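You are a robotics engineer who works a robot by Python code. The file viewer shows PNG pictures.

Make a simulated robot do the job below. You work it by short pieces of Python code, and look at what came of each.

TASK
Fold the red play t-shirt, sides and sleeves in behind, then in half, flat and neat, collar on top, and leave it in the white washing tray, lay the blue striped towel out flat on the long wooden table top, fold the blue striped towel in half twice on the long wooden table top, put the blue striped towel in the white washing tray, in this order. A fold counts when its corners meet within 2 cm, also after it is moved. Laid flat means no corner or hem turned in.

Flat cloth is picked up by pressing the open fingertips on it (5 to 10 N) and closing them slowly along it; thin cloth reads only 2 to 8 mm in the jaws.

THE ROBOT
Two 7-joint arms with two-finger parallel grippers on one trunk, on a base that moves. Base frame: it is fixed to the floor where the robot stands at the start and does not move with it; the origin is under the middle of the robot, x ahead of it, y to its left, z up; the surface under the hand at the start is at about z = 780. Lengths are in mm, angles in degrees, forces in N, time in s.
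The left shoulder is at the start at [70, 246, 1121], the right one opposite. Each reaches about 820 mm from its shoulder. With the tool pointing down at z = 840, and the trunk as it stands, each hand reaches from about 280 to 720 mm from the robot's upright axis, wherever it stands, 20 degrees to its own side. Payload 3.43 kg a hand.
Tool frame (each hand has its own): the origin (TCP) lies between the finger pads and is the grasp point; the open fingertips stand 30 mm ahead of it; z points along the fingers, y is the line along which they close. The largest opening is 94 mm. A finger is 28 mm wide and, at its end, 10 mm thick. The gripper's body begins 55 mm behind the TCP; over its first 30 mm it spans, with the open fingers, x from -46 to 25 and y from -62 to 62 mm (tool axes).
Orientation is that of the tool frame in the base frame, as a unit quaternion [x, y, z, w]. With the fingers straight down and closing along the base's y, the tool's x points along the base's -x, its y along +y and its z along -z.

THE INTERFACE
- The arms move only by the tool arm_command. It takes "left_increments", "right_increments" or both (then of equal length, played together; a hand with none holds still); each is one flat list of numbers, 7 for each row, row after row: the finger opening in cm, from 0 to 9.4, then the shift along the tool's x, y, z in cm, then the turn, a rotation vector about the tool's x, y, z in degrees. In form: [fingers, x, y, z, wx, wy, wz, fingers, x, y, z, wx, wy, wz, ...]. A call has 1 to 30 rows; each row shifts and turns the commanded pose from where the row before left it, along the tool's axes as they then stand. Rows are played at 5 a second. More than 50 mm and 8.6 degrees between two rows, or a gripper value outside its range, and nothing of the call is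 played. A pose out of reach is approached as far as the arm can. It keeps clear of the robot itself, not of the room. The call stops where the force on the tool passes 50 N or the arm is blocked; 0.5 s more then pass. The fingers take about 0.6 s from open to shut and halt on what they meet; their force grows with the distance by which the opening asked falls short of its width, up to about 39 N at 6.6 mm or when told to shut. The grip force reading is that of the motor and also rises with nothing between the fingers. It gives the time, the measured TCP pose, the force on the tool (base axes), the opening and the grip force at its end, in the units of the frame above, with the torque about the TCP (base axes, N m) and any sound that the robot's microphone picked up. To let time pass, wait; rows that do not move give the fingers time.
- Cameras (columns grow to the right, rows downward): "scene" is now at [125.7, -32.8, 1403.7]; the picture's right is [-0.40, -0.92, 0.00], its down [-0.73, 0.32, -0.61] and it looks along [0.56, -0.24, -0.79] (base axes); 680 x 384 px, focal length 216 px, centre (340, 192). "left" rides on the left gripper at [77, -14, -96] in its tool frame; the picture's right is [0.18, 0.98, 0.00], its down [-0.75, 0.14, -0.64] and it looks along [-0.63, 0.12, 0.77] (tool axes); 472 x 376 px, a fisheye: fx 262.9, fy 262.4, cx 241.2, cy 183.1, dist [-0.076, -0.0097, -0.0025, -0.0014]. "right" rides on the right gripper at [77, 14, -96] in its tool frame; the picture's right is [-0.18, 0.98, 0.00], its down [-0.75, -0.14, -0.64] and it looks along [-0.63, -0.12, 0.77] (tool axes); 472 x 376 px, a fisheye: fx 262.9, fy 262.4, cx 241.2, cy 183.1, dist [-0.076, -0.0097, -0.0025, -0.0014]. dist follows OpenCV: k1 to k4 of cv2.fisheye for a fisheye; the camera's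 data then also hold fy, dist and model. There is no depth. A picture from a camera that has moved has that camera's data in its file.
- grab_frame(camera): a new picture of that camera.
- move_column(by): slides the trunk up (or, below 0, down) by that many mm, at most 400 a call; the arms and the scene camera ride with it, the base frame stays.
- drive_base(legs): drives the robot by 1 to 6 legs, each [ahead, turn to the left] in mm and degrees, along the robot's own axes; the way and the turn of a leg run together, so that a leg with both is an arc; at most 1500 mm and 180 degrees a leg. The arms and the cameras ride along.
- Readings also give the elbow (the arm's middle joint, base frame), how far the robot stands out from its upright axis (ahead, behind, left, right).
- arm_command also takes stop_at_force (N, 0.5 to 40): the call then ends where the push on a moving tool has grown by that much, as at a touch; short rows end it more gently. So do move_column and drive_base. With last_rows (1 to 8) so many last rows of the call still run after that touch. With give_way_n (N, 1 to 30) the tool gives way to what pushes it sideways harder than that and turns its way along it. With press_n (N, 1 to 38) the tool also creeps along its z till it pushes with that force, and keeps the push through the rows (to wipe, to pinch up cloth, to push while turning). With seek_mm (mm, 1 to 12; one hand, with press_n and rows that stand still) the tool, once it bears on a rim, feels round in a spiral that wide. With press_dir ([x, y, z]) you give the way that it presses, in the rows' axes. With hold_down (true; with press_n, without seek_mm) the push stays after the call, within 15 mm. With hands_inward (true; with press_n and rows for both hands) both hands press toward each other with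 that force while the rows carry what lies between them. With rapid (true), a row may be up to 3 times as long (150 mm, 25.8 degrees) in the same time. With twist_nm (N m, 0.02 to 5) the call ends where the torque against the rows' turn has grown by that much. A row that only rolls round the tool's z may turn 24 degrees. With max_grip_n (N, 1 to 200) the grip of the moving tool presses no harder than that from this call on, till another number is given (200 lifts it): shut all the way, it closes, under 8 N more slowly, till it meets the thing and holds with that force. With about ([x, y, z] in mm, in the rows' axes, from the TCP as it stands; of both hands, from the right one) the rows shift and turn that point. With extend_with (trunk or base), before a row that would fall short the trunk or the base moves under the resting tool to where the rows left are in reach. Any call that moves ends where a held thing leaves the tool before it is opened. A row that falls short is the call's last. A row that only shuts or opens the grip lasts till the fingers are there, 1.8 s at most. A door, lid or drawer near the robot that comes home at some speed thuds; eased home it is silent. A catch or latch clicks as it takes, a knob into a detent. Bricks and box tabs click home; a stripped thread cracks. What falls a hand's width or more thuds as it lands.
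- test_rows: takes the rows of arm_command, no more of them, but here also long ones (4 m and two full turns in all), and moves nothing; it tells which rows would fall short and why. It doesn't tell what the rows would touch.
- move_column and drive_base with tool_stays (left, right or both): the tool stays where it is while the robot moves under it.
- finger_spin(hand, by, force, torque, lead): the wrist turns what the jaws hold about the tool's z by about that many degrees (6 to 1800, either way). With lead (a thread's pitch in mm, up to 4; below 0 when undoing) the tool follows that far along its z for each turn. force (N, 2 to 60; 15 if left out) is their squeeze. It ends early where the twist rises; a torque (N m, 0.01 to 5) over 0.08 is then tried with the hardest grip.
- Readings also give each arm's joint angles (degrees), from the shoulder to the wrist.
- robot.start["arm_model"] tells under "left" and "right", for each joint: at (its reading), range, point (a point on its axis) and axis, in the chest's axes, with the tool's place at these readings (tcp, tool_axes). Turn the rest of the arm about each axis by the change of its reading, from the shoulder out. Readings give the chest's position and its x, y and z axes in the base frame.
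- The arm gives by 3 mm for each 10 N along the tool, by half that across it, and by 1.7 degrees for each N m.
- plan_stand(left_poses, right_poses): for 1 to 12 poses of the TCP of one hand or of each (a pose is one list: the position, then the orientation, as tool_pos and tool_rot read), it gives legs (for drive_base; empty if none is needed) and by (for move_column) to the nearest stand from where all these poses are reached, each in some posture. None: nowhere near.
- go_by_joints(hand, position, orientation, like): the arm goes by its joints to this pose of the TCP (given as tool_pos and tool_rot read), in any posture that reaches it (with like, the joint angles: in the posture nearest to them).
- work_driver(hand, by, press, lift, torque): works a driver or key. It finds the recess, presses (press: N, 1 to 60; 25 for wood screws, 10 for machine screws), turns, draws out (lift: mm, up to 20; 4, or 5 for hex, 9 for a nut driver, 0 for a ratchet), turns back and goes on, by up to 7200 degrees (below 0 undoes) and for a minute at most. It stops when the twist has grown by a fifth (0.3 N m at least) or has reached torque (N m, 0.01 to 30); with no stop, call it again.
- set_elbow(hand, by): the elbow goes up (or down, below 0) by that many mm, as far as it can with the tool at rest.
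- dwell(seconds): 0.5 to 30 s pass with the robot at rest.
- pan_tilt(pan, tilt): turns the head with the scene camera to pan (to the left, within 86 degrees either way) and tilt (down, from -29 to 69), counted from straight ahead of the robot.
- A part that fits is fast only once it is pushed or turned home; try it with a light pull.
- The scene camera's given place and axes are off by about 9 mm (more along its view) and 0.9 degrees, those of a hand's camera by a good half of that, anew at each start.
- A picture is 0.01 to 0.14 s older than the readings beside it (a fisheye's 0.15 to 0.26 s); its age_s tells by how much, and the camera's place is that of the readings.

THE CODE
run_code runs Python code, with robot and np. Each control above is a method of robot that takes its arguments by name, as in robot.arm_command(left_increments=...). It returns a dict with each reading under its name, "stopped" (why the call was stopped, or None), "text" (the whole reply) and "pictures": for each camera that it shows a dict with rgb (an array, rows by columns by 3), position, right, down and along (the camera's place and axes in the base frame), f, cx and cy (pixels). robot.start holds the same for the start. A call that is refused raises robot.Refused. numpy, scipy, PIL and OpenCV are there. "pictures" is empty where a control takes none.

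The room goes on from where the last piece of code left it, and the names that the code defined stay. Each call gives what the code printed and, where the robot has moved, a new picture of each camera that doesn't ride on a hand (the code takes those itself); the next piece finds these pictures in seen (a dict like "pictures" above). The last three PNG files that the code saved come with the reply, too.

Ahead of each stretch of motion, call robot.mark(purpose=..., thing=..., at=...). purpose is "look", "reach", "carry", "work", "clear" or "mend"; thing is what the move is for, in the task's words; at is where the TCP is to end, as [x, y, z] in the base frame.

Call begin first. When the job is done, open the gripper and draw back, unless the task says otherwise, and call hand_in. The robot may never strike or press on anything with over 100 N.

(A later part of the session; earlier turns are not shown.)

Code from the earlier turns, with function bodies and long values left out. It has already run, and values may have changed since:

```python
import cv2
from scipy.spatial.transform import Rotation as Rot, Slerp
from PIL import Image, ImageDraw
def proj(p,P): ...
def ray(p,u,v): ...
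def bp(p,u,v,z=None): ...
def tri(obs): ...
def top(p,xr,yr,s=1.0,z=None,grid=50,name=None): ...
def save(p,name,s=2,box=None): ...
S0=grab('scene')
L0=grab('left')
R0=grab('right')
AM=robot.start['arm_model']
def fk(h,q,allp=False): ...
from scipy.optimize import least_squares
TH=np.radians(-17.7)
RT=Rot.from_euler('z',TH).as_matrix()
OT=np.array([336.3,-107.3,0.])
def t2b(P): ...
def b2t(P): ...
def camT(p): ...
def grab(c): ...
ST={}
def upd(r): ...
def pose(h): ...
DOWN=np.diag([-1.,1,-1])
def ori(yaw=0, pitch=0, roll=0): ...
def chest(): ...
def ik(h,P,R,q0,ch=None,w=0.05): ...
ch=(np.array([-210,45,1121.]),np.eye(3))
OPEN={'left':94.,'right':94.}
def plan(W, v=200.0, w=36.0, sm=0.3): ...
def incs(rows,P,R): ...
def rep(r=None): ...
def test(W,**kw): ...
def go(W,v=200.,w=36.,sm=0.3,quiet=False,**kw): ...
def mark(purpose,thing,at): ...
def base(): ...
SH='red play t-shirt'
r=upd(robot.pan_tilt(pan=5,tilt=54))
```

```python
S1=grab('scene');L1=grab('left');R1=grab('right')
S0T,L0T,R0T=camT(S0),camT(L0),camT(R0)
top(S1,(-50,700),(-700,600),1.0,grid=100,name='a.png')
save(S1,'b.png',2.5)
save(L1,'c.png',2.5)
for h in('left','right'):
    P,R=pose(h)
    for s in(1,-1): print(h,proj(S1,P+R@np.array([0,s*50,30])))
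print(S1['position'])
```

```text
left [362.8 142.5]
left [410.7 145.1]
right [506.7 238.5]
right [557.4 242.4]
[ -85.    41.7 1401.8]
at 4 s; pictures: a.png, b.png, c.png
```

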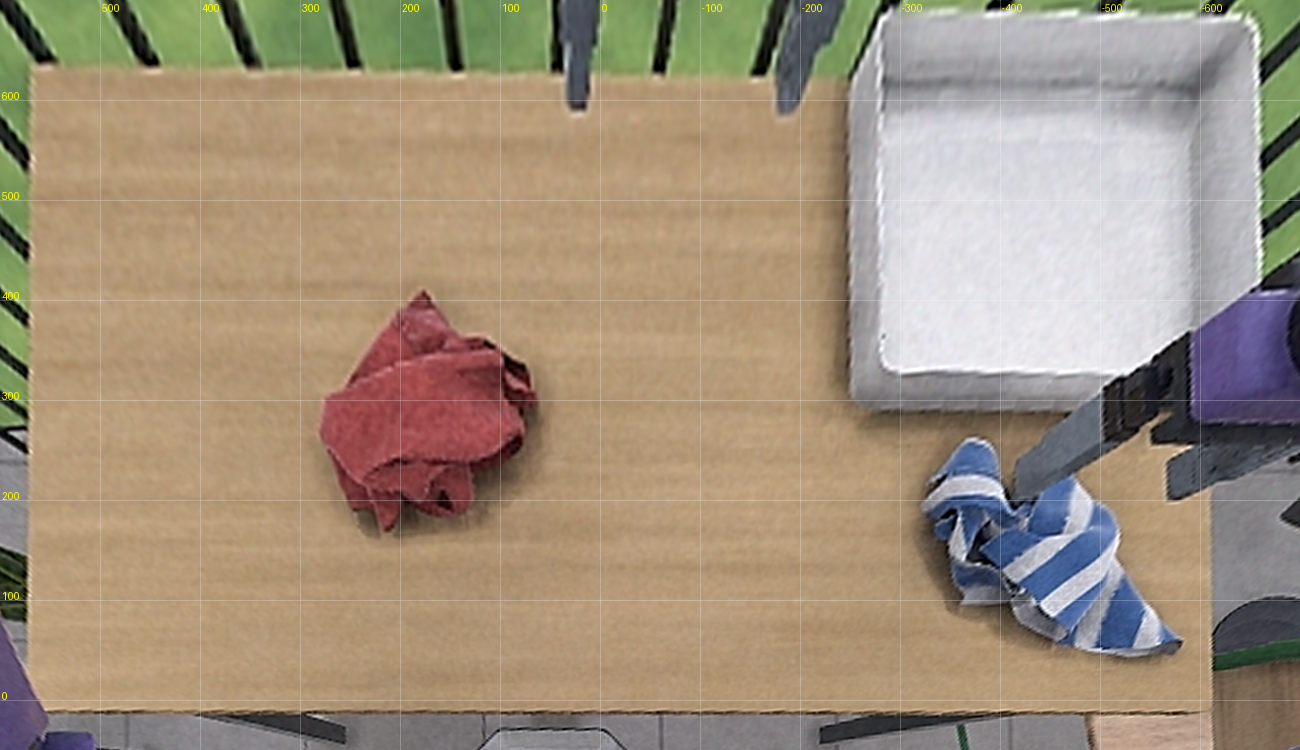

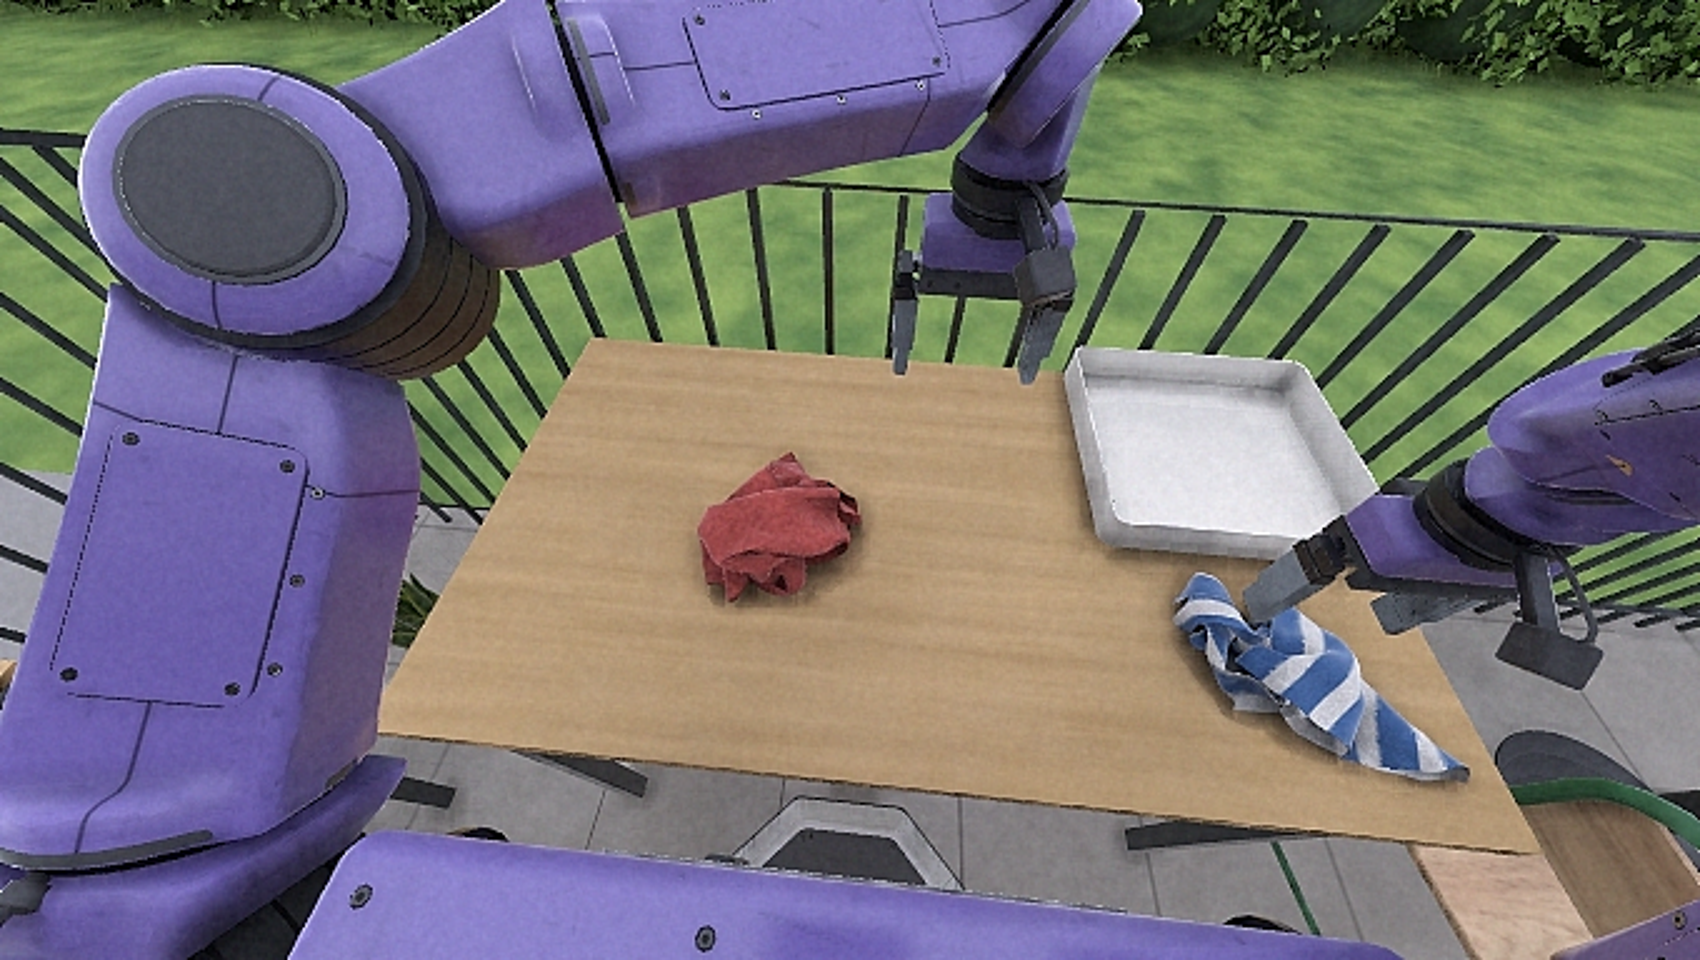

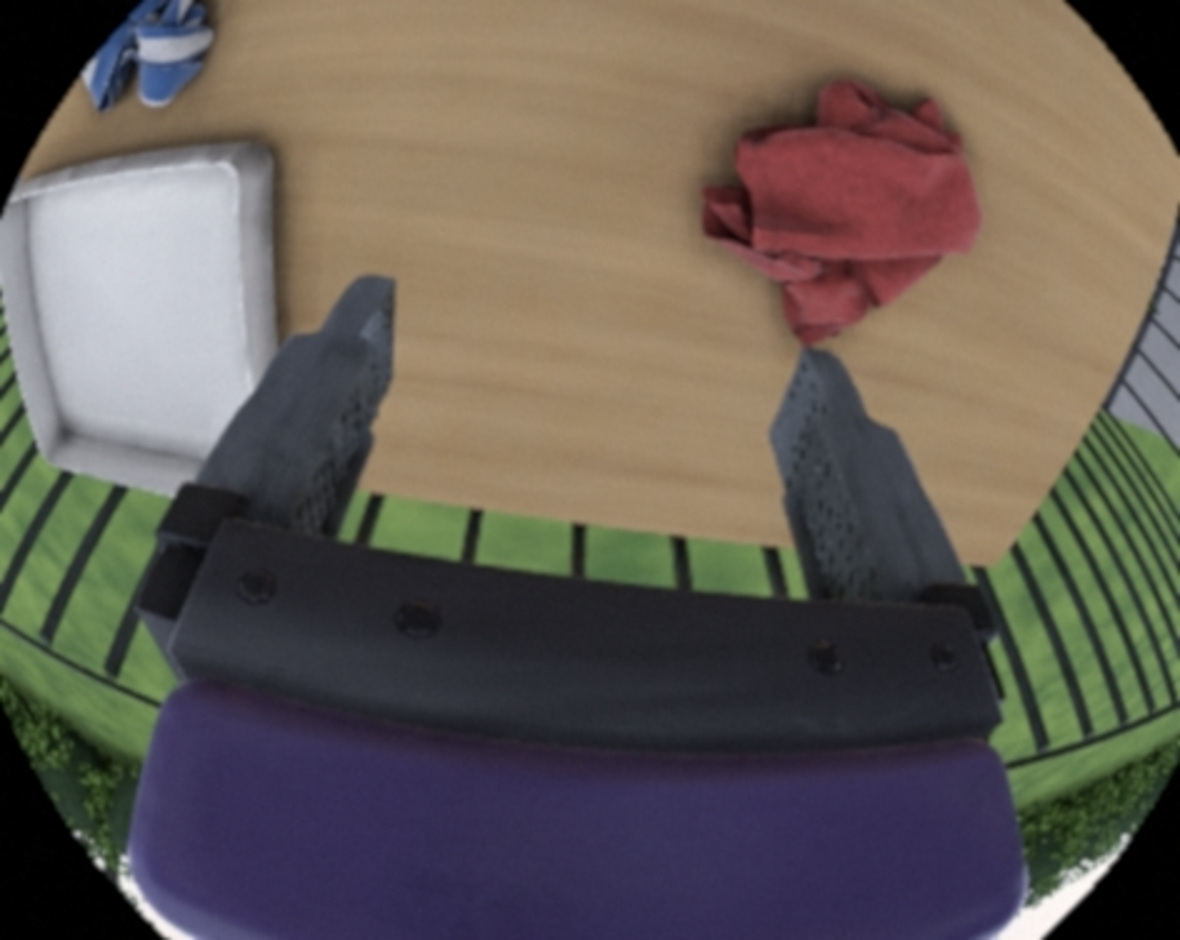

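```python
def ik_sw(h,P,R,sw,br=-1,ch=None):
    # elbow swivel sw: 0 = elbow level, out to the side; + up
    c,A=ch or chest(); Pc=A.T@(np.array(P)-c); Rc=A.T@R
    sg=1 if h=='left' else -1
    S=np.array([69.9,246.3*sg,0]); Wc=Pc-190*Rc[:,2]; n=(Wc-S)/np.linalg.norm(Wc-S)
    o=np.cross([0,0,1],n)*sg; o/=np.linalg.norm(o); u=np.cross(n,o)*sg
    e=np.cos(np.radians(sw))*o+np.sin(np.radians(sw))*u; m=np.cross(n,e)
    def f(q):
        p,a,pts=fk(h,q,True); d=pts[3]-S; d=d-n*(d@n)
        return np.r_[p-Pc,300*Rot.from_matrix(a@Rc.T).as_rotvec(),0.3*(d/np.linalg.norm(d)-e)*100]
    best=None
    for q0 in([95,50,80,100,-115,-100,28],[95,50,80,100,-60,-60,-40],[60,40,80,100,-150,-60,90]):
        s=least_squares(f,q0)
        if best is None or s.cost<best.cost: best=s
        if s.cost<1: break
    q=best.x.copy()
    if np.sign(q[5])!=br: q[4]+=180;q[5]*=-1;q[6]+=180
    q=(q+180)%360-180
    return q,np.linalg.norm(best.fun[:6]),A@fk(h,q,True)[2][3]+c
for P,yp in(([250,200,830],(0,0,0)),([250,200,830],(-90,0,0)),([250,200,830],(90,0,0)),([420,200,830],(0,0,0)),([420,200,830],(0,45,0)),([100,200,830],(0,0,0)),([100,200,830],(0,-30,0)),([250,100,1250],(0,0,0)),([250,100,1250],(-45,70,0)),([250,100,1250],(-90,90,0)),([300,200,1150],(0,80,0)),([250,100,900],(-90,70,0)),([250,-50,830],(0,0,0))):
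    for sw in(-20,20):
        q,e,el=ik_sw('left',P,ori(*yp),sw); print(P,yp,sw,q.round(),round(e),el.round())
```

```text
[250, 200, 830] (0, 0, 0) -20 [  55.   44.  114.  108.   27.  117. -162.] 0 [  45.  465. 1001.]
[250, 200, 830] (0, 0, 0) 20 [102.  42.  59. 108. -66. -78.  84.] 0 [  82.  457. 1156.]
[250, 200, 830] (-90, 0, 0) -20 [  55.   44.  114.  108.  -74. -117.    6.] 0 [  45.  465. 1001.]
[250, 200, 830] (-90, 0, 0) 20 [102.  42.  59. 108. -66. -78.  -6.] 0 [  82.  457. 1156.]
[250, 200, 830] (90, 0, 0) -20 [  55.   44.  114.  108.  -74. -117. -174.] 0 [  45.  465. 1001.]
[250, 200, 830] (90, 0, 0) 20 [102.  42.  59. 108.  70.  78. -50.] 0 [  82.  457. 1156.]
[420, 200, 830] (0, 0, 0) -20 [  70.   20.  110.   55.  -77. -109.   67.] 0 [ 122.  354. 1035.]
[420, 200, 830] (0, 0, 0) 20 [ 91.  19.  67.  55. -51. -86.  58.] 0 [ 136.  352. 1114.]
[420, 200, 830] (0, 45, 0) -20 [  54.   39.  111.   95. -135.  -74.   81.] 0 [ 54. 442. 985.]
[420, 200, 830] (0, 45, 0) 20 [  93.   37.   61.   95. -128.  -56.  104.] 0 [ 101.  434. 1120.]
[100, 200, 830] (0, 0, 0) -20 [  43.   58.  114.  139.  -79. -118.  113.] 0 [ -19.  513. 1000.]
[100, 200, 830] (0, 0, 0) 20 [112.  51.  47. 139. -80. -74. 106.] 0 [  46.  492. 1177.]
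[100, 200, 830] (0, -30, 0) -20 [  48.   49.  113.  118.  -40. -135.  117.] 0 [ 16. 484. 990.]
[100, 200, 830] (0, -30, 0) 20 [ 102.   45.   55.  118.   88.   90. -146.] 0 [  72.  471. 1151.]
[250, 100, 1250] (0, 0, 0) -20 [118.  18. 107.  72.  21. 180. 154.] 2 [ 101.  343. 1261.]
[250, 100, 1250] (0, 0, 0) 20 [ 132.   19.   85.   72.    2. -142.  113.] 0 [  65.  348. 1309.]
[250, 100, 1250] (-45, 70, 0) -20 [ 84.  50. 134. 126. -84. -75.  54.] 0 [  55.  491. 1121.]
[250, 100, 1250] (-45, 70, 0) 20 [149.  58.  65. 126. -76. -36.  47.] 0 [ -46.  512. 1267.]
[250, 100, 1250] (-90, 90, 0) -20 [ 78.  55. 126. 108. -14. -54. -37.] 0 [  39.  504. 1099.]
[250, 100, 1250] (-90, 90, 0) 20 [139.  54.  54. 108.  43. -54. -79.] 0 [ -10.  503. 1251.]
[300, 200, 1150] (0, 80, 0) -20 [  63.   52.  130.  139. -133. -103.   97.] 0 [  34.  497. 1048.]
[300, 200, 1150] (0, 80, 0) 20 [ 133.   57.   61.  139. -126.  -86.  123.] 0 [  -6.  510. 1233.]
[250, 100, 900] (-90, 70, 0) -20 [ 41.  52. 123. 106. -41. -57. -57.] 0 [ -6. 495. 982.]
[250, 100, 900] (-90, 70, 0) 20 [  97.   52.   56.  106.   13.  -40. -102.] 0 [  51.  495. 1128.]
[250, -50, 830] (0, 0, 0) -20 [  69.    2.   98.   77.   30.  113. -144.] 0 [ 125.  262. 1018.]
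[250, -50, 830] (0, 0, 0) 20 [  95.   -1.   68.   77.   76.   82. -128.] 0 [ 142.  248. 1132.]
at 4 s; pictures: none, as the robot has not moved
```

```python
def ik_sw(h,P,R,sw,br=-1,ch=None):
    c,A=ch or chest(); Pc=A.T@(np.array(P)-c); Rc=A.T@R
    sg=1 if h=='left' else -1
    S=np.array([69.9,246.3*sg,0]); Wc=Pc-190*Rc[:,2]; n=(Wc-S)/np.linalg.norm(Wc-S)
    o=np.cross([0,0,1],n)*sg; o/=np.linalg.norm(o); u=np.cross(n,o)*sg
    e=np.cos(np.radians(sw))*o+np.sin(np.radians(sw))*u
    def f(q):
        p,a,pts=fk(h,q,True); d=pts[3]-S; d=d-n*(d@n)
        return np.r_[p-Pc,300*Rot.from_matrix(a@Rc.T).as_rotvec(),0.3*(d/np.linalg.norm(d)-e)*100]
    best=None
    lo=np.array([-66,-23,-147,2,-400,-179 if br<0 else 0,-400.]);hi=np.array([170,147,147,144,400,0 if br<0 else 179,400.])
    for q0 in([95,50,80,100,-66,-80,84],[95,50,80,100,-60,-60,-40],[60,40,80,100,-150,-60,90],[90,40,80,100,30,-60,-90]):
        q0=np.array(q0,float); q0[5]*=-br
        s=least_squares(f,q0,bounds=(lo,hi))
        if best is None or s.cost<best.cost: best=s
        if s.cost<1: break
    q=(best.x+180)%360-180
    return q,np.linalg.norm(best.fun[:6]),A@fk(h,q,True)[2][3]+c
def gbj(h,P,R,sw=5,br=-1):
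    q,e,el=ik_sw(h,P,R,sw,br); print('aim',q.round(),round(e,1))
    r=upd(robot.go_by_joints(hand=h,position=[float(x) for x in t2b(P)],orientation=[float(x) for x in Rot.from_matrix(RT@R).as_quat()],like=[float(x) for x in q])); rep(r); return r
mark('reach',SH,[250,185,975])
try: gbj('left',[250,185,975],ori(0,0))
except robot.Refused as e: print('REF',e)
mark('reach',SH,[270,-40,960])
try: gbj('right',[270,-40,960],ori(70,0))
except robot.Refused as e: print('REF',e)
L2=grab('left');R2=grab('right');S2=grab('scene')
save(L2,'a.png',2.5);save(R2,'b.png',2.5)
```

```text
aim [ 101.   46.   85.  109.  -47. -110.   98.] 0.0
left [249.9 185.2 974.8] z [0.0, 0.0, -1.0] y [0.0, 1.0, 0.0] open 93.9 grip 0.1 F [-1.   0.2 -0.5] q [106, 45, 79, 110, -46, -105, 95] el [  69.8  467.7 1178. ]
right [ 129.5 -333.8 1015.4] z [0.0, 0.0, -1.0] y [-0.01, 1.0, 0.0] open 93.9 grip 0.1 F [ 0.4 -0.3  0.3] q [169, -18, -32, 132, 43, -60, -32] el [ -68.9 -137.1 1392. ]
aim [  97.   32.   86.  100.  -49. -108.   32.] 0.0
left [250.1 184.9 975.1] z [0.0, 0.0, -1.0] y [-0.0, 1.0, 0.0] open 93.9 grip 0.0 F [-0.7 -0.  -0.1] q [106, 45, 79, 109, -46, -105, 96] el [  69.8  467.7 1178. ]
right [270.6 -40.8 960.1] z [-0.0, -0.0, -1.0] y [-0.94, 0.34, 0.0] open 93.9 grip 0.1 F [ 0.3 -0.3  0.2] q [94, 32, 90, 99, -50, -112, 34] el [ 117.3 -339.1 1139. ]
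at 13 s; pictures: scene, a.png, b.png
```

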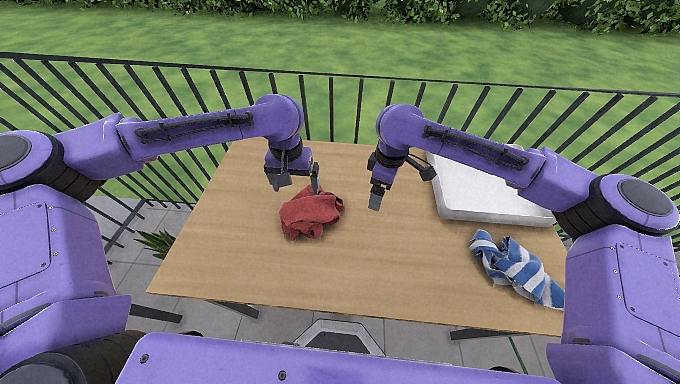

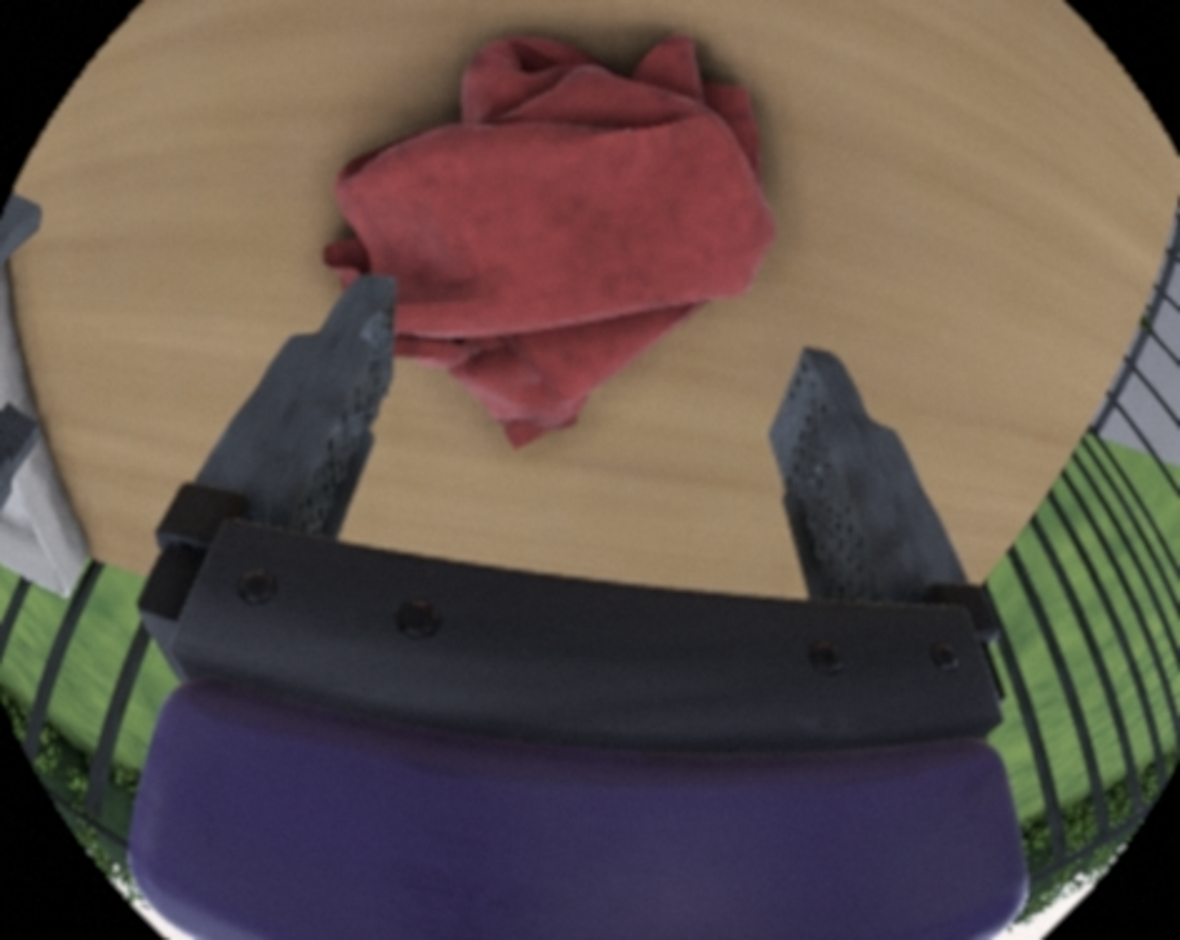

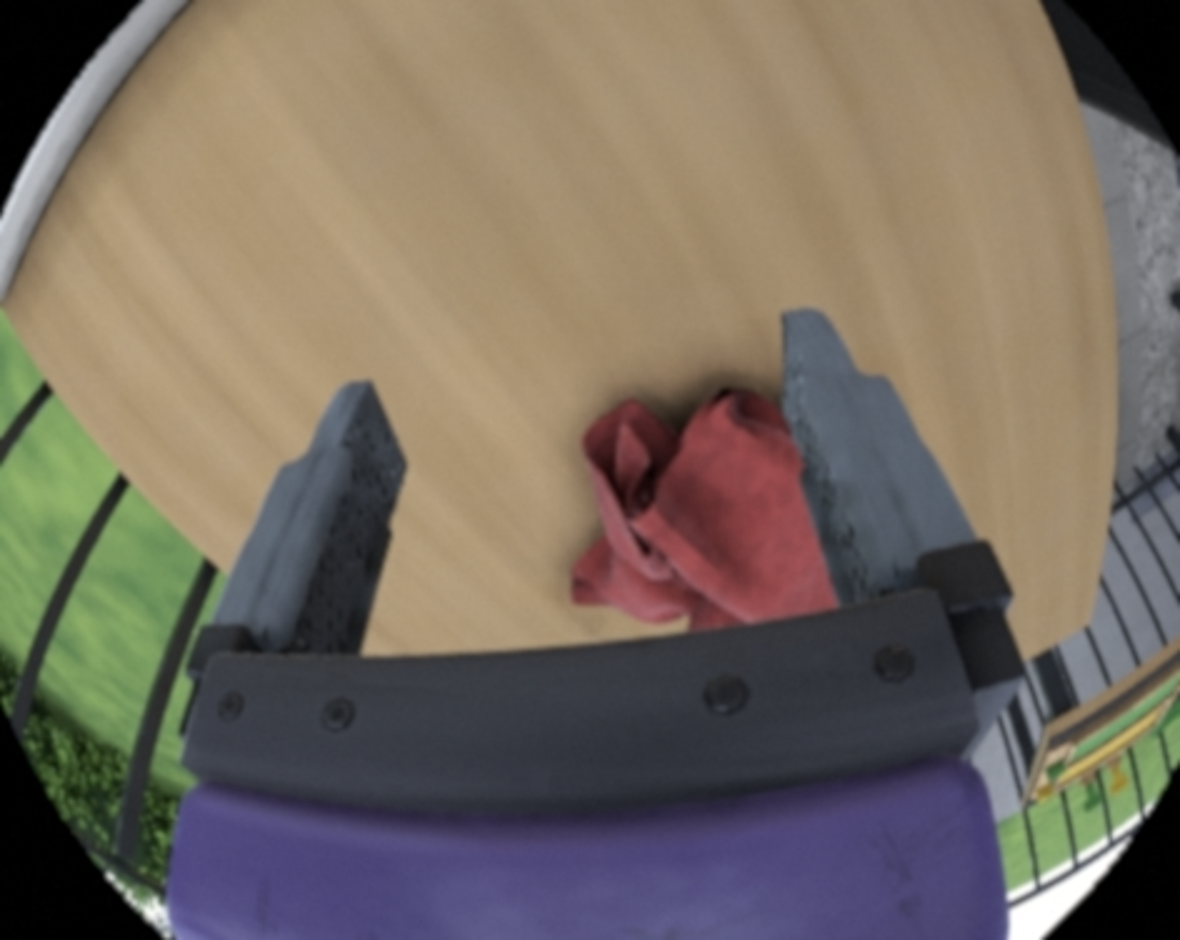

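```python
def gavg(c,n=4):
    ps=[grab(c) for i in range(n)]; p=ps[-1]
    p['rgb']=np.mean([q['rgb'].astype(float) for q in ps],0).round().astype(np.uint8); return p
def sharp(a,sig=1.3,k=1.5):
    a=a.astype(np.float32); b=cv2.GaussianBlur(a,(0,0),sig); return np.clip(a+k*(a-b),0,255).astype(np.uint8)
def zoom(p,box,s,name=None,sh=True,gam=0.8,tick=20):
    a=p['rgb']
    if sh and p.get('model')=='fisheye': a=sharp(a)
    a=(255*(a/255.)**gam).astype(np.uint8)
    im=Image.fromarray(a).crop(box); im=im.resize((int(im.width*s),int(im.height*s)),Image.BICUBIC)
    d=ImageDraw.Draw(im)
    for u in range(int(np.ceil(box[0]/tick))*tick,box[2],tick): x=(u+.5-box[0])*s; d.line([(x,0),(x,6)],fill='yellow'); d.text((x+2,4),str(u),fill='yellow')
    for v in range(int(np.ceil(box[1]/tick))*tick,box[3],tick): y=(v+.5-box[1])*s; d.line([(0,y),(6,y)],fill='yellow'); d.text((8,y-5),str(v),fill='yellow')
    if name: im.save(name)
    return im
a=grab('left')['rgb'].astype(float);b=grab('left')['rgb'].astype(float);print('noise diff',np.std(a-b))
L2=gavg('left');R2=gavg('right');S2=gavg('scene')
zoom(L2,(120,0,320,190),5,'a.png');zoom(R2,(215,140,345,260),7,'b.png');zoom(S2,(260,160,400,255),9,'c.png')
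```

```text
noise diff 2.4465750198156835
at 13 s; pictures: a.png, b.png, c.png
```

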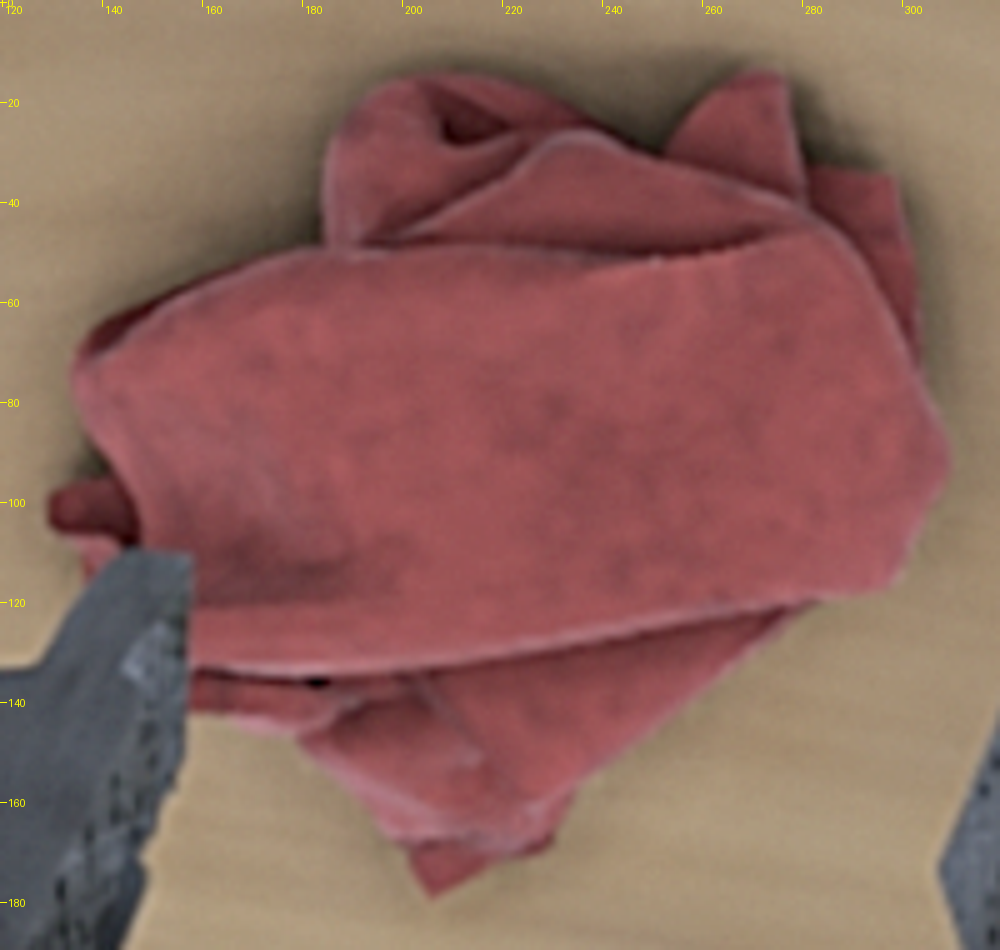

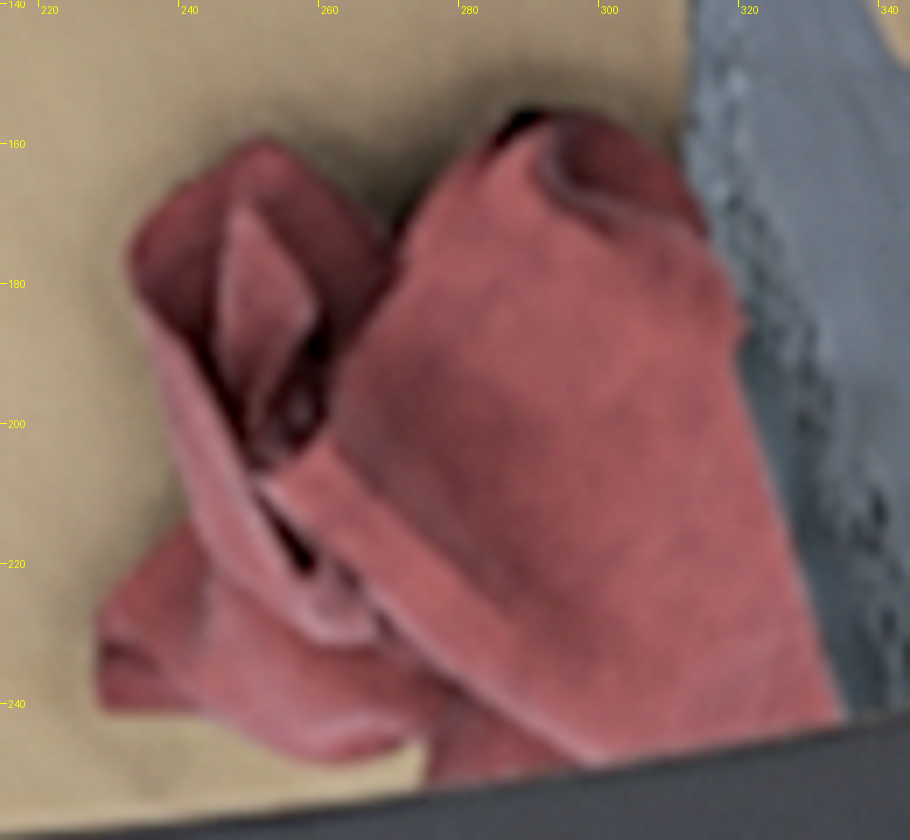

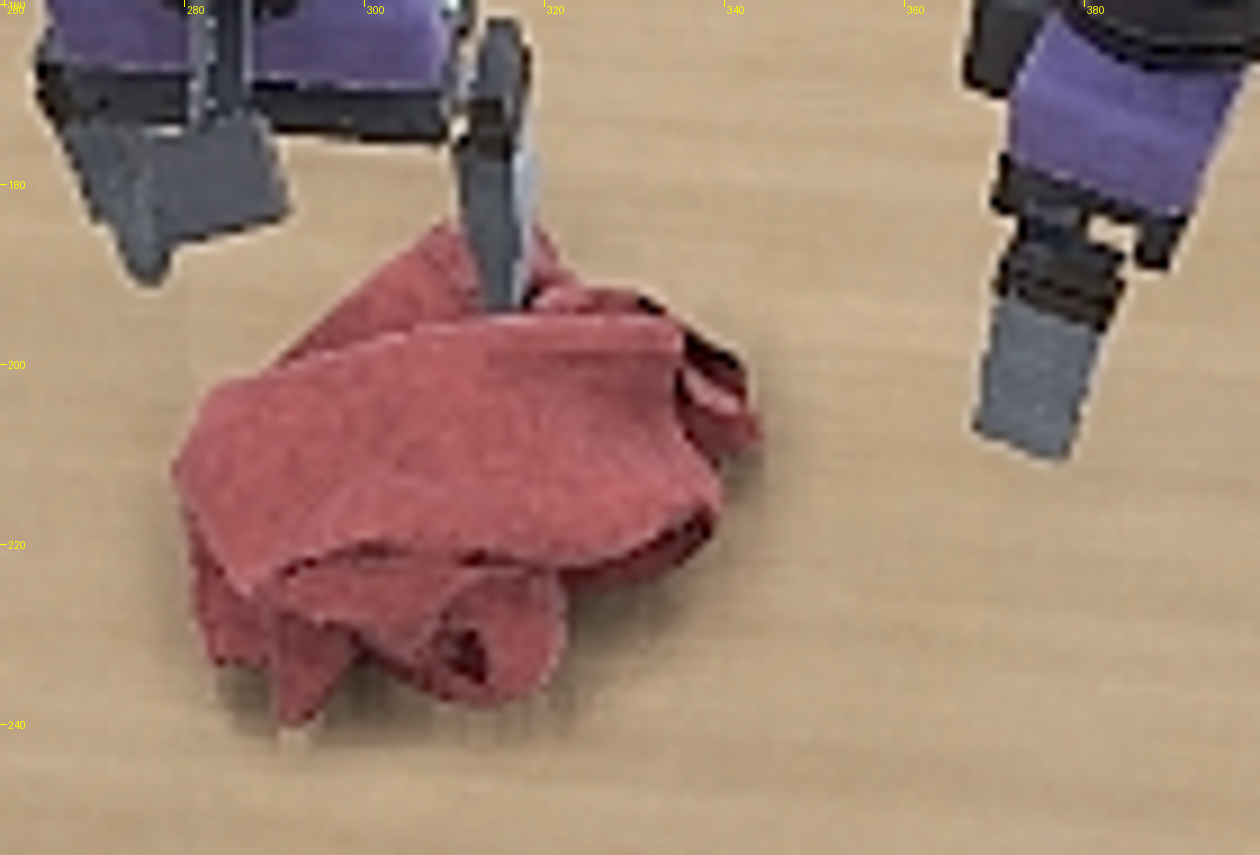

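```python
def mosaic(items,name,half=14,s=11,cols=4):
    ims=[]
    for lab,p,(u,v) in items:
        u,v=int(round(u)),int(round(v))
        im=zoom(p,(u-half,v-half,u+half,v+half),s,tick=5,sh=False); ImageDraw.Draw(im).text((30,im.height-14),lab,fill='cyan'); ims.append(im)
    w=ims[0].width+4; M=Image.new('RGB',(w*cols,w*int(np.ceil(len(ims)/cols))))
    for i,im in enumerate(ims): M.paste(im,((i%cols)*w,(i//cols)*w))
    M.save(name)
mosaic([('S1 Lf+',S1,(360,146)),('S1 Lf-',S1,(411,149)),('S1 Rf+',S1,(503,242)),('S1 Rf-',S1,(556,248)),
('S1 far-left',S1,(237,136)),('S1 near-right',S1,(614,340)),('S2 near-left',S2,(148,291)),('S0 Lf+',S0T,(257,160)),('S0 Lf-',S0T,(308,148)),('S0 Rf+',S0T,(411,196)),('S0 nl',S0T,(130,284)),('S0 fl',S0T,(200,136))],'a.png')
mosaic([('L2 f-',L2,(150,116)),('L2 f+',L2,(322,150)),('R2 f-',R2,(148,162)),('R2 f+',R2,(320,130))],'b.png',half=30,s=8,cols=2)
save(R1,'c.png',2.5)
```

```text
at 13 s; pictures: a.png, b.png, c.png
```

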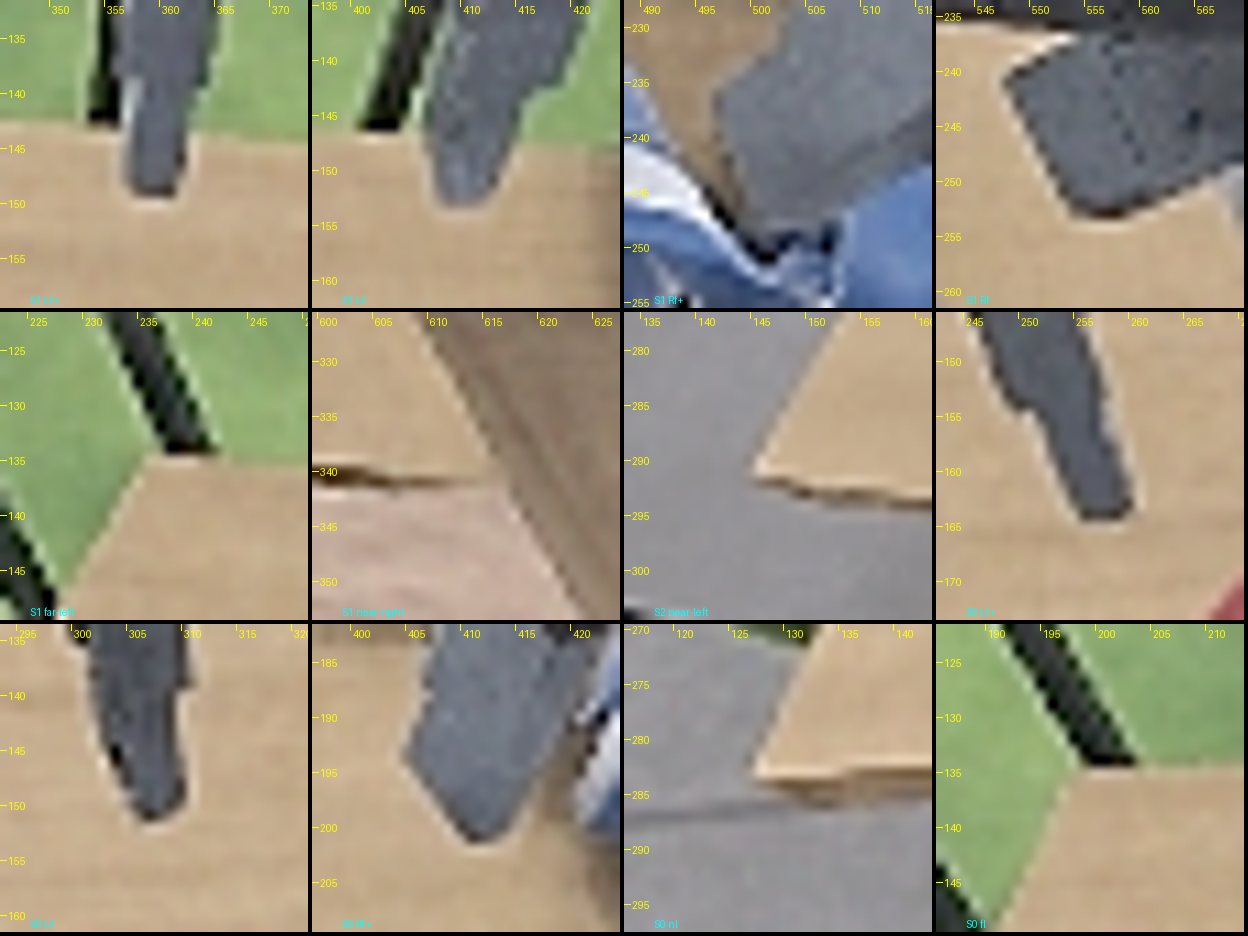

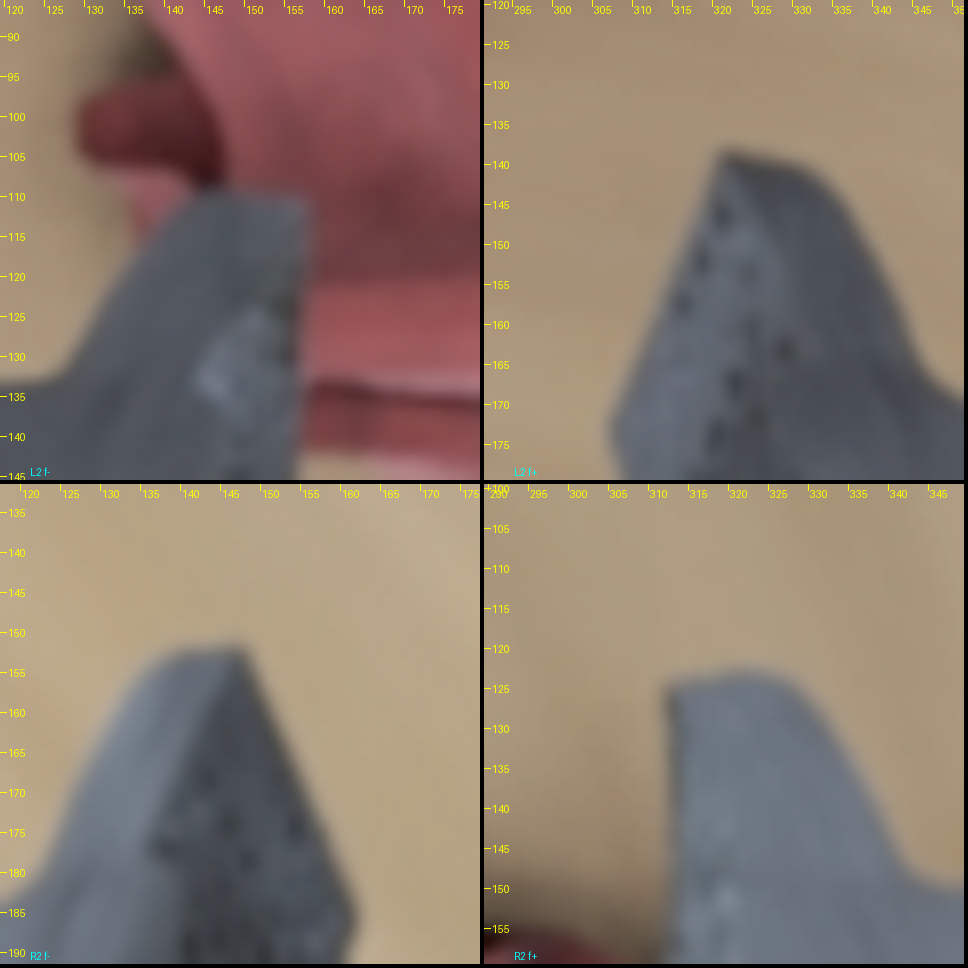

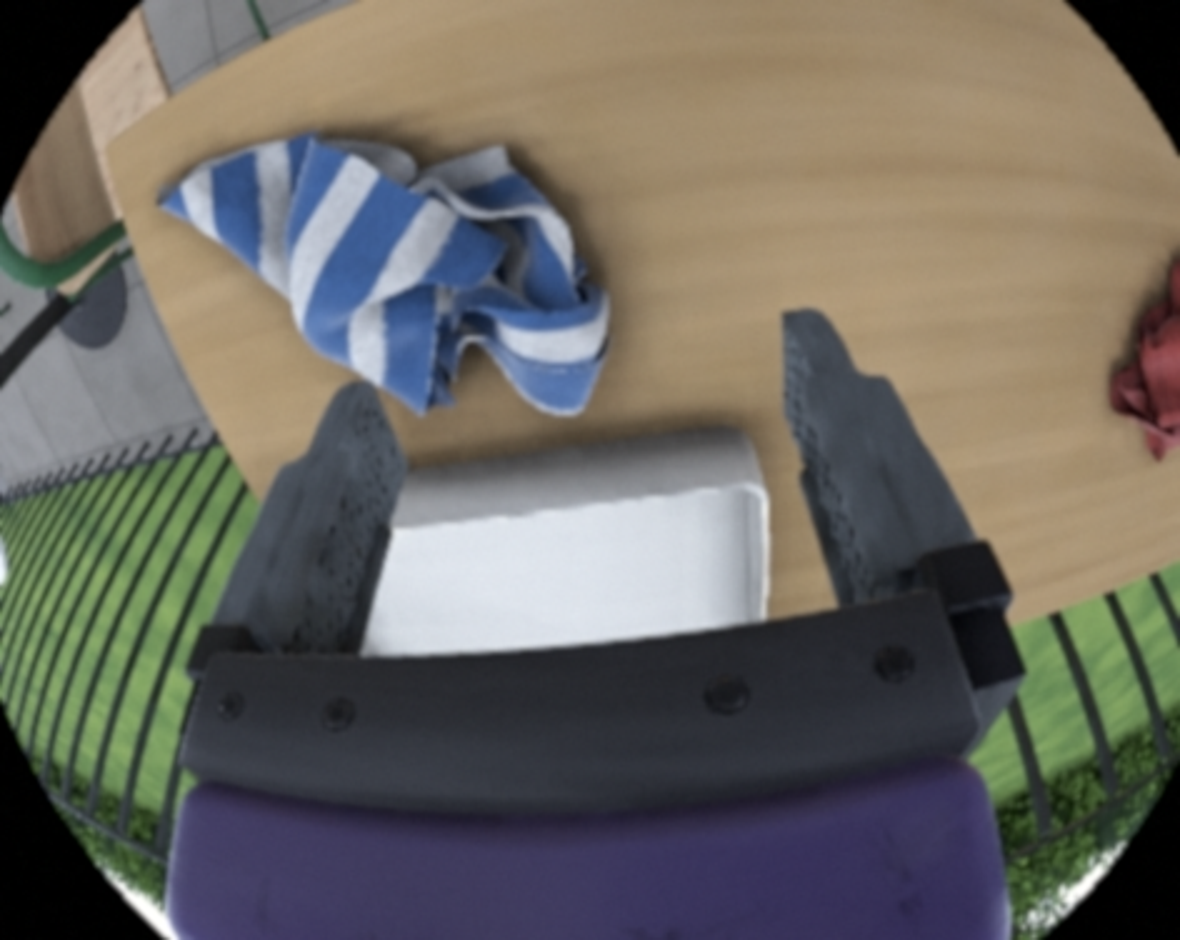

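```python
def adj(p,x):
    B=np.array([p['right'],p['down'],p['along']]).T; U,_,Vt=np.linalg.svd(B); B=U@Vt
    q=dict(p); q['position']=np.array(p['position'])+B@x[:3]; B=B@Rot.from_rotvec(np.radians(x[3:6])).as_matrix()
    q['right'],q['down'],q['along']=B.T; return q
def tp(pos,quat): return b2t(pos),RT.T@Rot.from_quat(quat).as_matrix()
PL0=tp(robot.start['left_tool_pos'],robot.start['left_tool_rot']);PR0=tp(robot.start['right_tool_pos'],robot.start['right_tool_rot'])
Rz=Rot.from_euler('z',0.3,degrees=True).as_matrix()
PL1=(np.array([270.3,-23.4,1125.1]),Rz@Rot.from_quat(robot.start['left_tool_rot']).as_matrix());PR1=(np.array([129.3,-333.6,1015.6]),Rz@DOWN)
PL2=pose('left');PR2=pose('right')
IM={'S0':(S0T,0),'S1':(S1,0),'S2':(S2,0),'L0':(L0T,1),'L1':(L1,1),'L2':(L2,1),'R0':(R0T,2),'R1':(R1,2),'R2':(R2,2)}
# (image, toolpose, (sx,y), uv)
FO=[('L2',PL2,(1,-47),(157.7,110.5)),('L2',PL2,(1,47),(321,138)),('L2',PL2,(-1,47),(307,174)),('R2',PR2,(1,-47),(148,151.5)),('R2',PR2,(-1,-47),(162,186.5)),('R2',PR2,(1,47),(312,124.5)),
('S1',PL1,(1,50),(359.2,149.3)),('S1',PL1,(1,-50),(410,153.2)),('S1',PR1,(-1,53),(496.3,236)),('S1',PR1,(1,53),(499.5,247.5)),('S1',PR1,(-1,-47),(547.3,240.7)),('S1',PR1,(1,-47),(553.5,252.7)),
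('S0',PL0,(1,50),(257.8,164.3)),('S0',PL0,(1,-50),(307.5,151.2)),('S0',PR0,(-1,53),(404.7,193.7)),('S0',PR0,(1,53),(410.5,201)),
('S2',PL2,(1,50),(276,191.3)),('S2',PR2,(-1,53),(367.7,207.3)),('S2',PR2,(1,53),(378,210.7))]
SC=[('L2',PL2,(0,-1),(102.5,234)),('L2',PL2,(1,-1),(167,248)),('L2',PL2,(1,1),(330,263)),('L2',PL2,(0,1),(377,262.5))]
PT=[[('L2',206,179),('R2',228.5,241),('L0',209,182)],[('L2',298,34.5),('S2',283.5,233.5)],[('L2',274,14),('S2',292,240)],[('R2',251,208),('S2',335.5,194.5),('L1',301.5,100)],
[('R1',63.5,81),('R0',32.5,68.5),('S1',587.5,309.5)],[('R1',201,58.5),('R0',141,77),('S1',493,283.5)]]
def cams(x): return {k:adj(p,x[6*i:6*i+6]) for k,(p,i) in IM.items()}
def edgepts(x):
    X0,X1,Y0,Y1,z,a=x[18:24]; out=[]
    R=Rot.from_euler('z',a,degrees=True).as_matrix()
    for k,p in cams(x).items():
        im=cv2.GaussianBlur(p['rgb'].astype(np.float32),(0,0),0.6); wood=(im[...,0]-im[...,2])/(im.sum(2)+30)*3; rg=(im[...,0]-im[...,1])/(im.sum(2)+30)*3; lum=im.mean(2)
        for e,(A,B,n) in enumerate([((X0,Y0),(X0,Y1),(-1,0)),((X1,Y0),(X1,Y1),(1,0)),((X0,Y0),(X1,Y0),(0,-1)),((X0,Y1),(X1,Y1),(0,1))]):
            for t in np.linspace(.02,.98,40):
                P=np.r_[np.array(A)*(1-t)+np.array(B)*t,z]; uv=proj(p,R@P); n2=proj(p,R@(P+np.r_[n,0]))-uv; tt=proj(p,R@(P+np.r_[n[1],-n[0],0]))-uv
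                H,W=lum.shape
                if not(14<uv[0]<W-14 and 14<uv[1]<H-14): continue
                nn=np.array([tt[1],-tt[0]]); nn/=np.linalg.norm(nn); nn*=np.sign(nn@n2)
                s=np.arange(-11,11.01,.25); U=(uv+s[:,None]*nn).astype(np.float32)
                v=cv2.remap(im,U[None,:,0],U[None,:,1],cv2.INTER_LINEAR)[0]
                c0=v[:6].mean(0)
                if not(c0[0]>110 and 1.08<c0[0]/c0[1]<1.35 and 1.15<c0[1]/c0[2]<1.6): continue
                d=np.linalg.norm(v-c0,axis=1); i=np.argmax(d>22)
                if d.max()<35 or i<8: continue
                mx=d[i:i+14].max(); i=np.argmax(d>mx/2); out.append((k,e,U[i]))
    return out
def res(x,E):
    C=cams(x); r=list(x[:3]/6)+list(x[3:6]/.6)+list(x[6:9]/3.5)+list(x[9:12]/.35)+list(x[12:15]/3.5)+list(x[15:18]/.35)
    w,zt=x[24:26]; r+=[(w-12)/3,(zt-30)/.7,(x[22]-780)/3]
    for k,(P,R),(sx,y),uv in FO: r+=list((proj(C[k],P+R@np.array([sx*w,y,zt]))-uv)/(0.8))
    for ob in PT:
        X,_=tri([(C[k],u,v) for k,u,v in ob])
        for k,u,v in ob: r+=list((proj(C[k],X)-(u,v))/1.0)
    R=Rot.from_euler('z',x[23],degrees=True).as_matrix()
    for k,e,d0 in E:
        p=C[k]; d=np.array([p['right'],p['down'],p['along']]).T@d0; o=R.T@p['position']; d=R.T@d
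        Pe=np.array([x[18+e],0,x[22]]) if e<2 else np.array([0,x[18+e],x[22]]); t=np.array([0,1,0.]) if e<2 else np.array([1,0,0.])
        n=np.cross(Pe-o,t); r.append(n@d/np.linalg.norm(n)*240/2.0)
    return np.array(r)
x=np.r_[np.zeros(18),0,645,-645,548,780,0,12,30]
x=least_squares(res,x,args=([],)).x; print(x)
for it in range(2):
    E=[(k,e,np.array([IM[k][0]['right'],IM[k][0]['down'],IM[k][0]['along']])@ray(IM[k][0],*uv)) for k,e,uv in edgepts(x)]
    s=least_squares(res,x,args=(E,),loss='soft_l1'); x=s.x; print(len(E),np.round(x,2).tolist(),np.median(abs(s.fun)))
print(s.fun[21:21+38].round(1)); print(s.fun[59:59+32].round(1))
C=cams(x)
for ob in PT: print(tri([(C[k],u,v) for k,u,v in ob]))
```

```text
[    6.1    -1.6    -4.9     0.4     0.1    -0.7     2.2     1.4     0.2    -0.1     0.1    -0.3     5.5    -5.4     0.7     0.5     0.2    -0.1
 -5717.7  1278.2  7651.    271.6   780.  -3671.6    13.3    29.9]
3 [6.88, -0.85, -4.9, 0.44, 0.02, -0.71, 2.22, 1.45, 0.23, -0.11, 0.14, -0.42, 5.5, -5.5, 0.75, 0.47, 0.15, -0.04, -5703.79, 1285.35, 7652.08, 287.25, 780.05, -3668.35, 13.28, 29.98] 0.36723210256468874
4 [6.84, -0.86, -4.85, 0.44, 0.02, -0.71, 2.23, 1.39, 0.23, -0.13, 0.14, -0.45, 5.5, -5.49, 0.73, 0.48, 0.15, -0.03, 2448.08, 38422.19, -29739.0, 289.61, 780.01, -3667.13, 13.27, 29.98] 0.373771231494743
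[ 0.1 -0.1  0.4  0.5 -0.2 -0.6 -0.6  0.8  1.1 -0.2  0.  -0.4  0.2  0.5 -3.1 -0.4  1.5  0.3  2.9  0.9 -0.7 -0.1 -0.7  0.2  1.8  0.  -1.5  0.3  0.9
 -0.8  1.3  0.1  0.3  0.3  0.1 -1.1 -0.9 -0.6]
[-0.4  1.   0.4 -0.6  0.3 -0.  -0.5 -0.  -0.2  0.  -0.6  0.  -0.2  0.  -0.2 -0.   0.  -0.   0.2 -0.1 -0.4 -0.   0.4 -0.5  0.  -0.4 -0.3 -0.3  0.2
  0.5 -0.   0.1]
(array([409. , 167.7, 792.5]), [1.5042239905019317, 1.2207252922808929, 0.6064090079505075])
(array([191.7, 237.5, 783.8]), [0.6048120708266932, 0.604812070826735])
(array([174.5, 206.9, 780.2]), [0.6120506641273419, 0.612050664127341])
(array([325.5,  87.3, 831.2]), [0.24485295236003632, 0.15478206346010825, 0.3787726191670557])
(array([  62.5, -585.3,  795. ]), [0.6539398569609954, 1.0559334144209298, 0.9089431039753268])
(array([ 106.3, -375.9,  779. ]), [0.580801843540033, 0.734525053181266, 0.19654340636605983])
at 13 s; pictures: none, as the robot has not moved
```

```python
x[18:24]=[0,645,-645,548,780,0]
for it in range(2):
    E=[(k,e,np.array([IM[k][0]['right'],IM[k][0]['down'],IM[k][0]['along']])@ray(IM[k][0],*uv)) for k,e,uv in edgepts(x)]
    s=least_squares(res,x,args=(E,),loss='soft_l1'); x=s.x; print(len(E),np.round(x,2).tolist(),np.median(abs(s.fun)))
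print(s.fun[21:21+38].round(1)); print(s.fun[59:59+32].round(1))
er=s.fun[-len(E):]
for k in IM:
    print(k,[(e,sum(1 for a in E if a[0]==k and a[1]==e),round(float(np.median([r for a,r in zip(E,er) if a[0]==k and a[1]==e]))*2,1)) for e in range(4) if any(a[0]==k and a[1]==e for a in E)])
C=cams(x)
for ob in PT: print(tri([(C[k],u,v) for k,u,v in ob]))
```

```text
548 [4.56, -0.99, -3.5, 0.47, 0.23, -0.67, 0.5, 1.14, -0.0, -0.21, 0.7, -0.23, 3.86, -5.8, -0.2, 0.29, 0.77, -0.15, -3.96, 650.51, -640.38, 569.56, 774.29, 0.33, 13.41, 29.84] 0.1501380284077656
550 [3.97, -1.59, -3.23, 0.4, 0.28, -0.69, 0.59, 1.18, 0.09, -0.18, 0.65, -0.15, 3.75, -5.68, -0.32, 0.34, 0.81, -0.14, -4.23, 648.77, -639.29, 568.18, 774.98, 0.34, 13.43, 29.85] 0.13569302179625387
[ 0.3  0.3  0.6  0.2 -0.2 -0.4 -0.3  0.2  1.2 -0.4 -0.2  0.1  0.7  0.6 -2.4 -0.3  2.   0.4  3.5  1.2 -0.4 -0.1 -0.3  0.4  1.7  0.1 -1.2  0.3  1.2
 -0.8  1.8  0.3  0.1  0.5  0.2 -1.  -0.5 -0.4]
[-0.   0.6  0.4 -0.5 -0.   0.  -1.6 -0.2 -0.6 -0.  -1.5  0.1 -0.5  0.1 -0.3  0.7 -0.3 -0.  -0.7 -0.7 -0.9  0.2  0.  -1.  -1.3 -1.1 -0.1 -0.6 -0.3
  0.3 -0.2 -0.2]
S0 [(0, 37, 0.2), (1, 25, 0.4), (2, 9, -0.1), (3, 40, -0.2)]
S1 [(0, 40, -0.1), (1, 28, 0.3), (2, 14, -0.0), (3, 40, 0.0)]
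S2 [(0, 36, -0.1), (1, 14, 0.2), (2, 8, -0.1), (3, 40, 0.1)]
L0 [(0, 13, 0.0), (1, 6, 0.6), (3, 18, 0.7)]
L1 [(0, 2, 5.4), (1, 18, 0.4), (3, 24, 0.4)]
L2 [(1, 4, -0.6), (3, 18, -1.0)]
R0 [(0, 16, 0.2), (1, 3, -0.2), (2, 18, -0.0), (3, 13, -0.0)]
R1 [(0, 5, -0.2), (1, 9, -0.2), (2, 19, 0.2)]
R2 [(0, 20, 0.4), (1, 8, -0.2), (3, 5, -0.4)]
(array([406.6, 169.7, 793.8]), [0.8850713757438454, 0.9571571036893811, 0.09202659932189573])
(array([191.4, 237.3, 786.3]), [1.7121202359480197, 1.712120235947908])
(array([174.5, 207.1, 781.9]), [1.6563313748904283, 1.6563313748904456])
(array([323.8,  87.7, 833.8]), [0.901906019344307, 0.9305796169346278, 1.500894447081562])
(array([  64.9, -590.3,  788.5]), [1.6261190750745182, 1.8055220423488114, 2.8245332845885227])
(array([ 106.2, -373.9,  781.7]), [0.8843683274200186, 0.5976278452047503, 0.612041231560156])
at 13 s; pictures: none, as the robot has not moved
```

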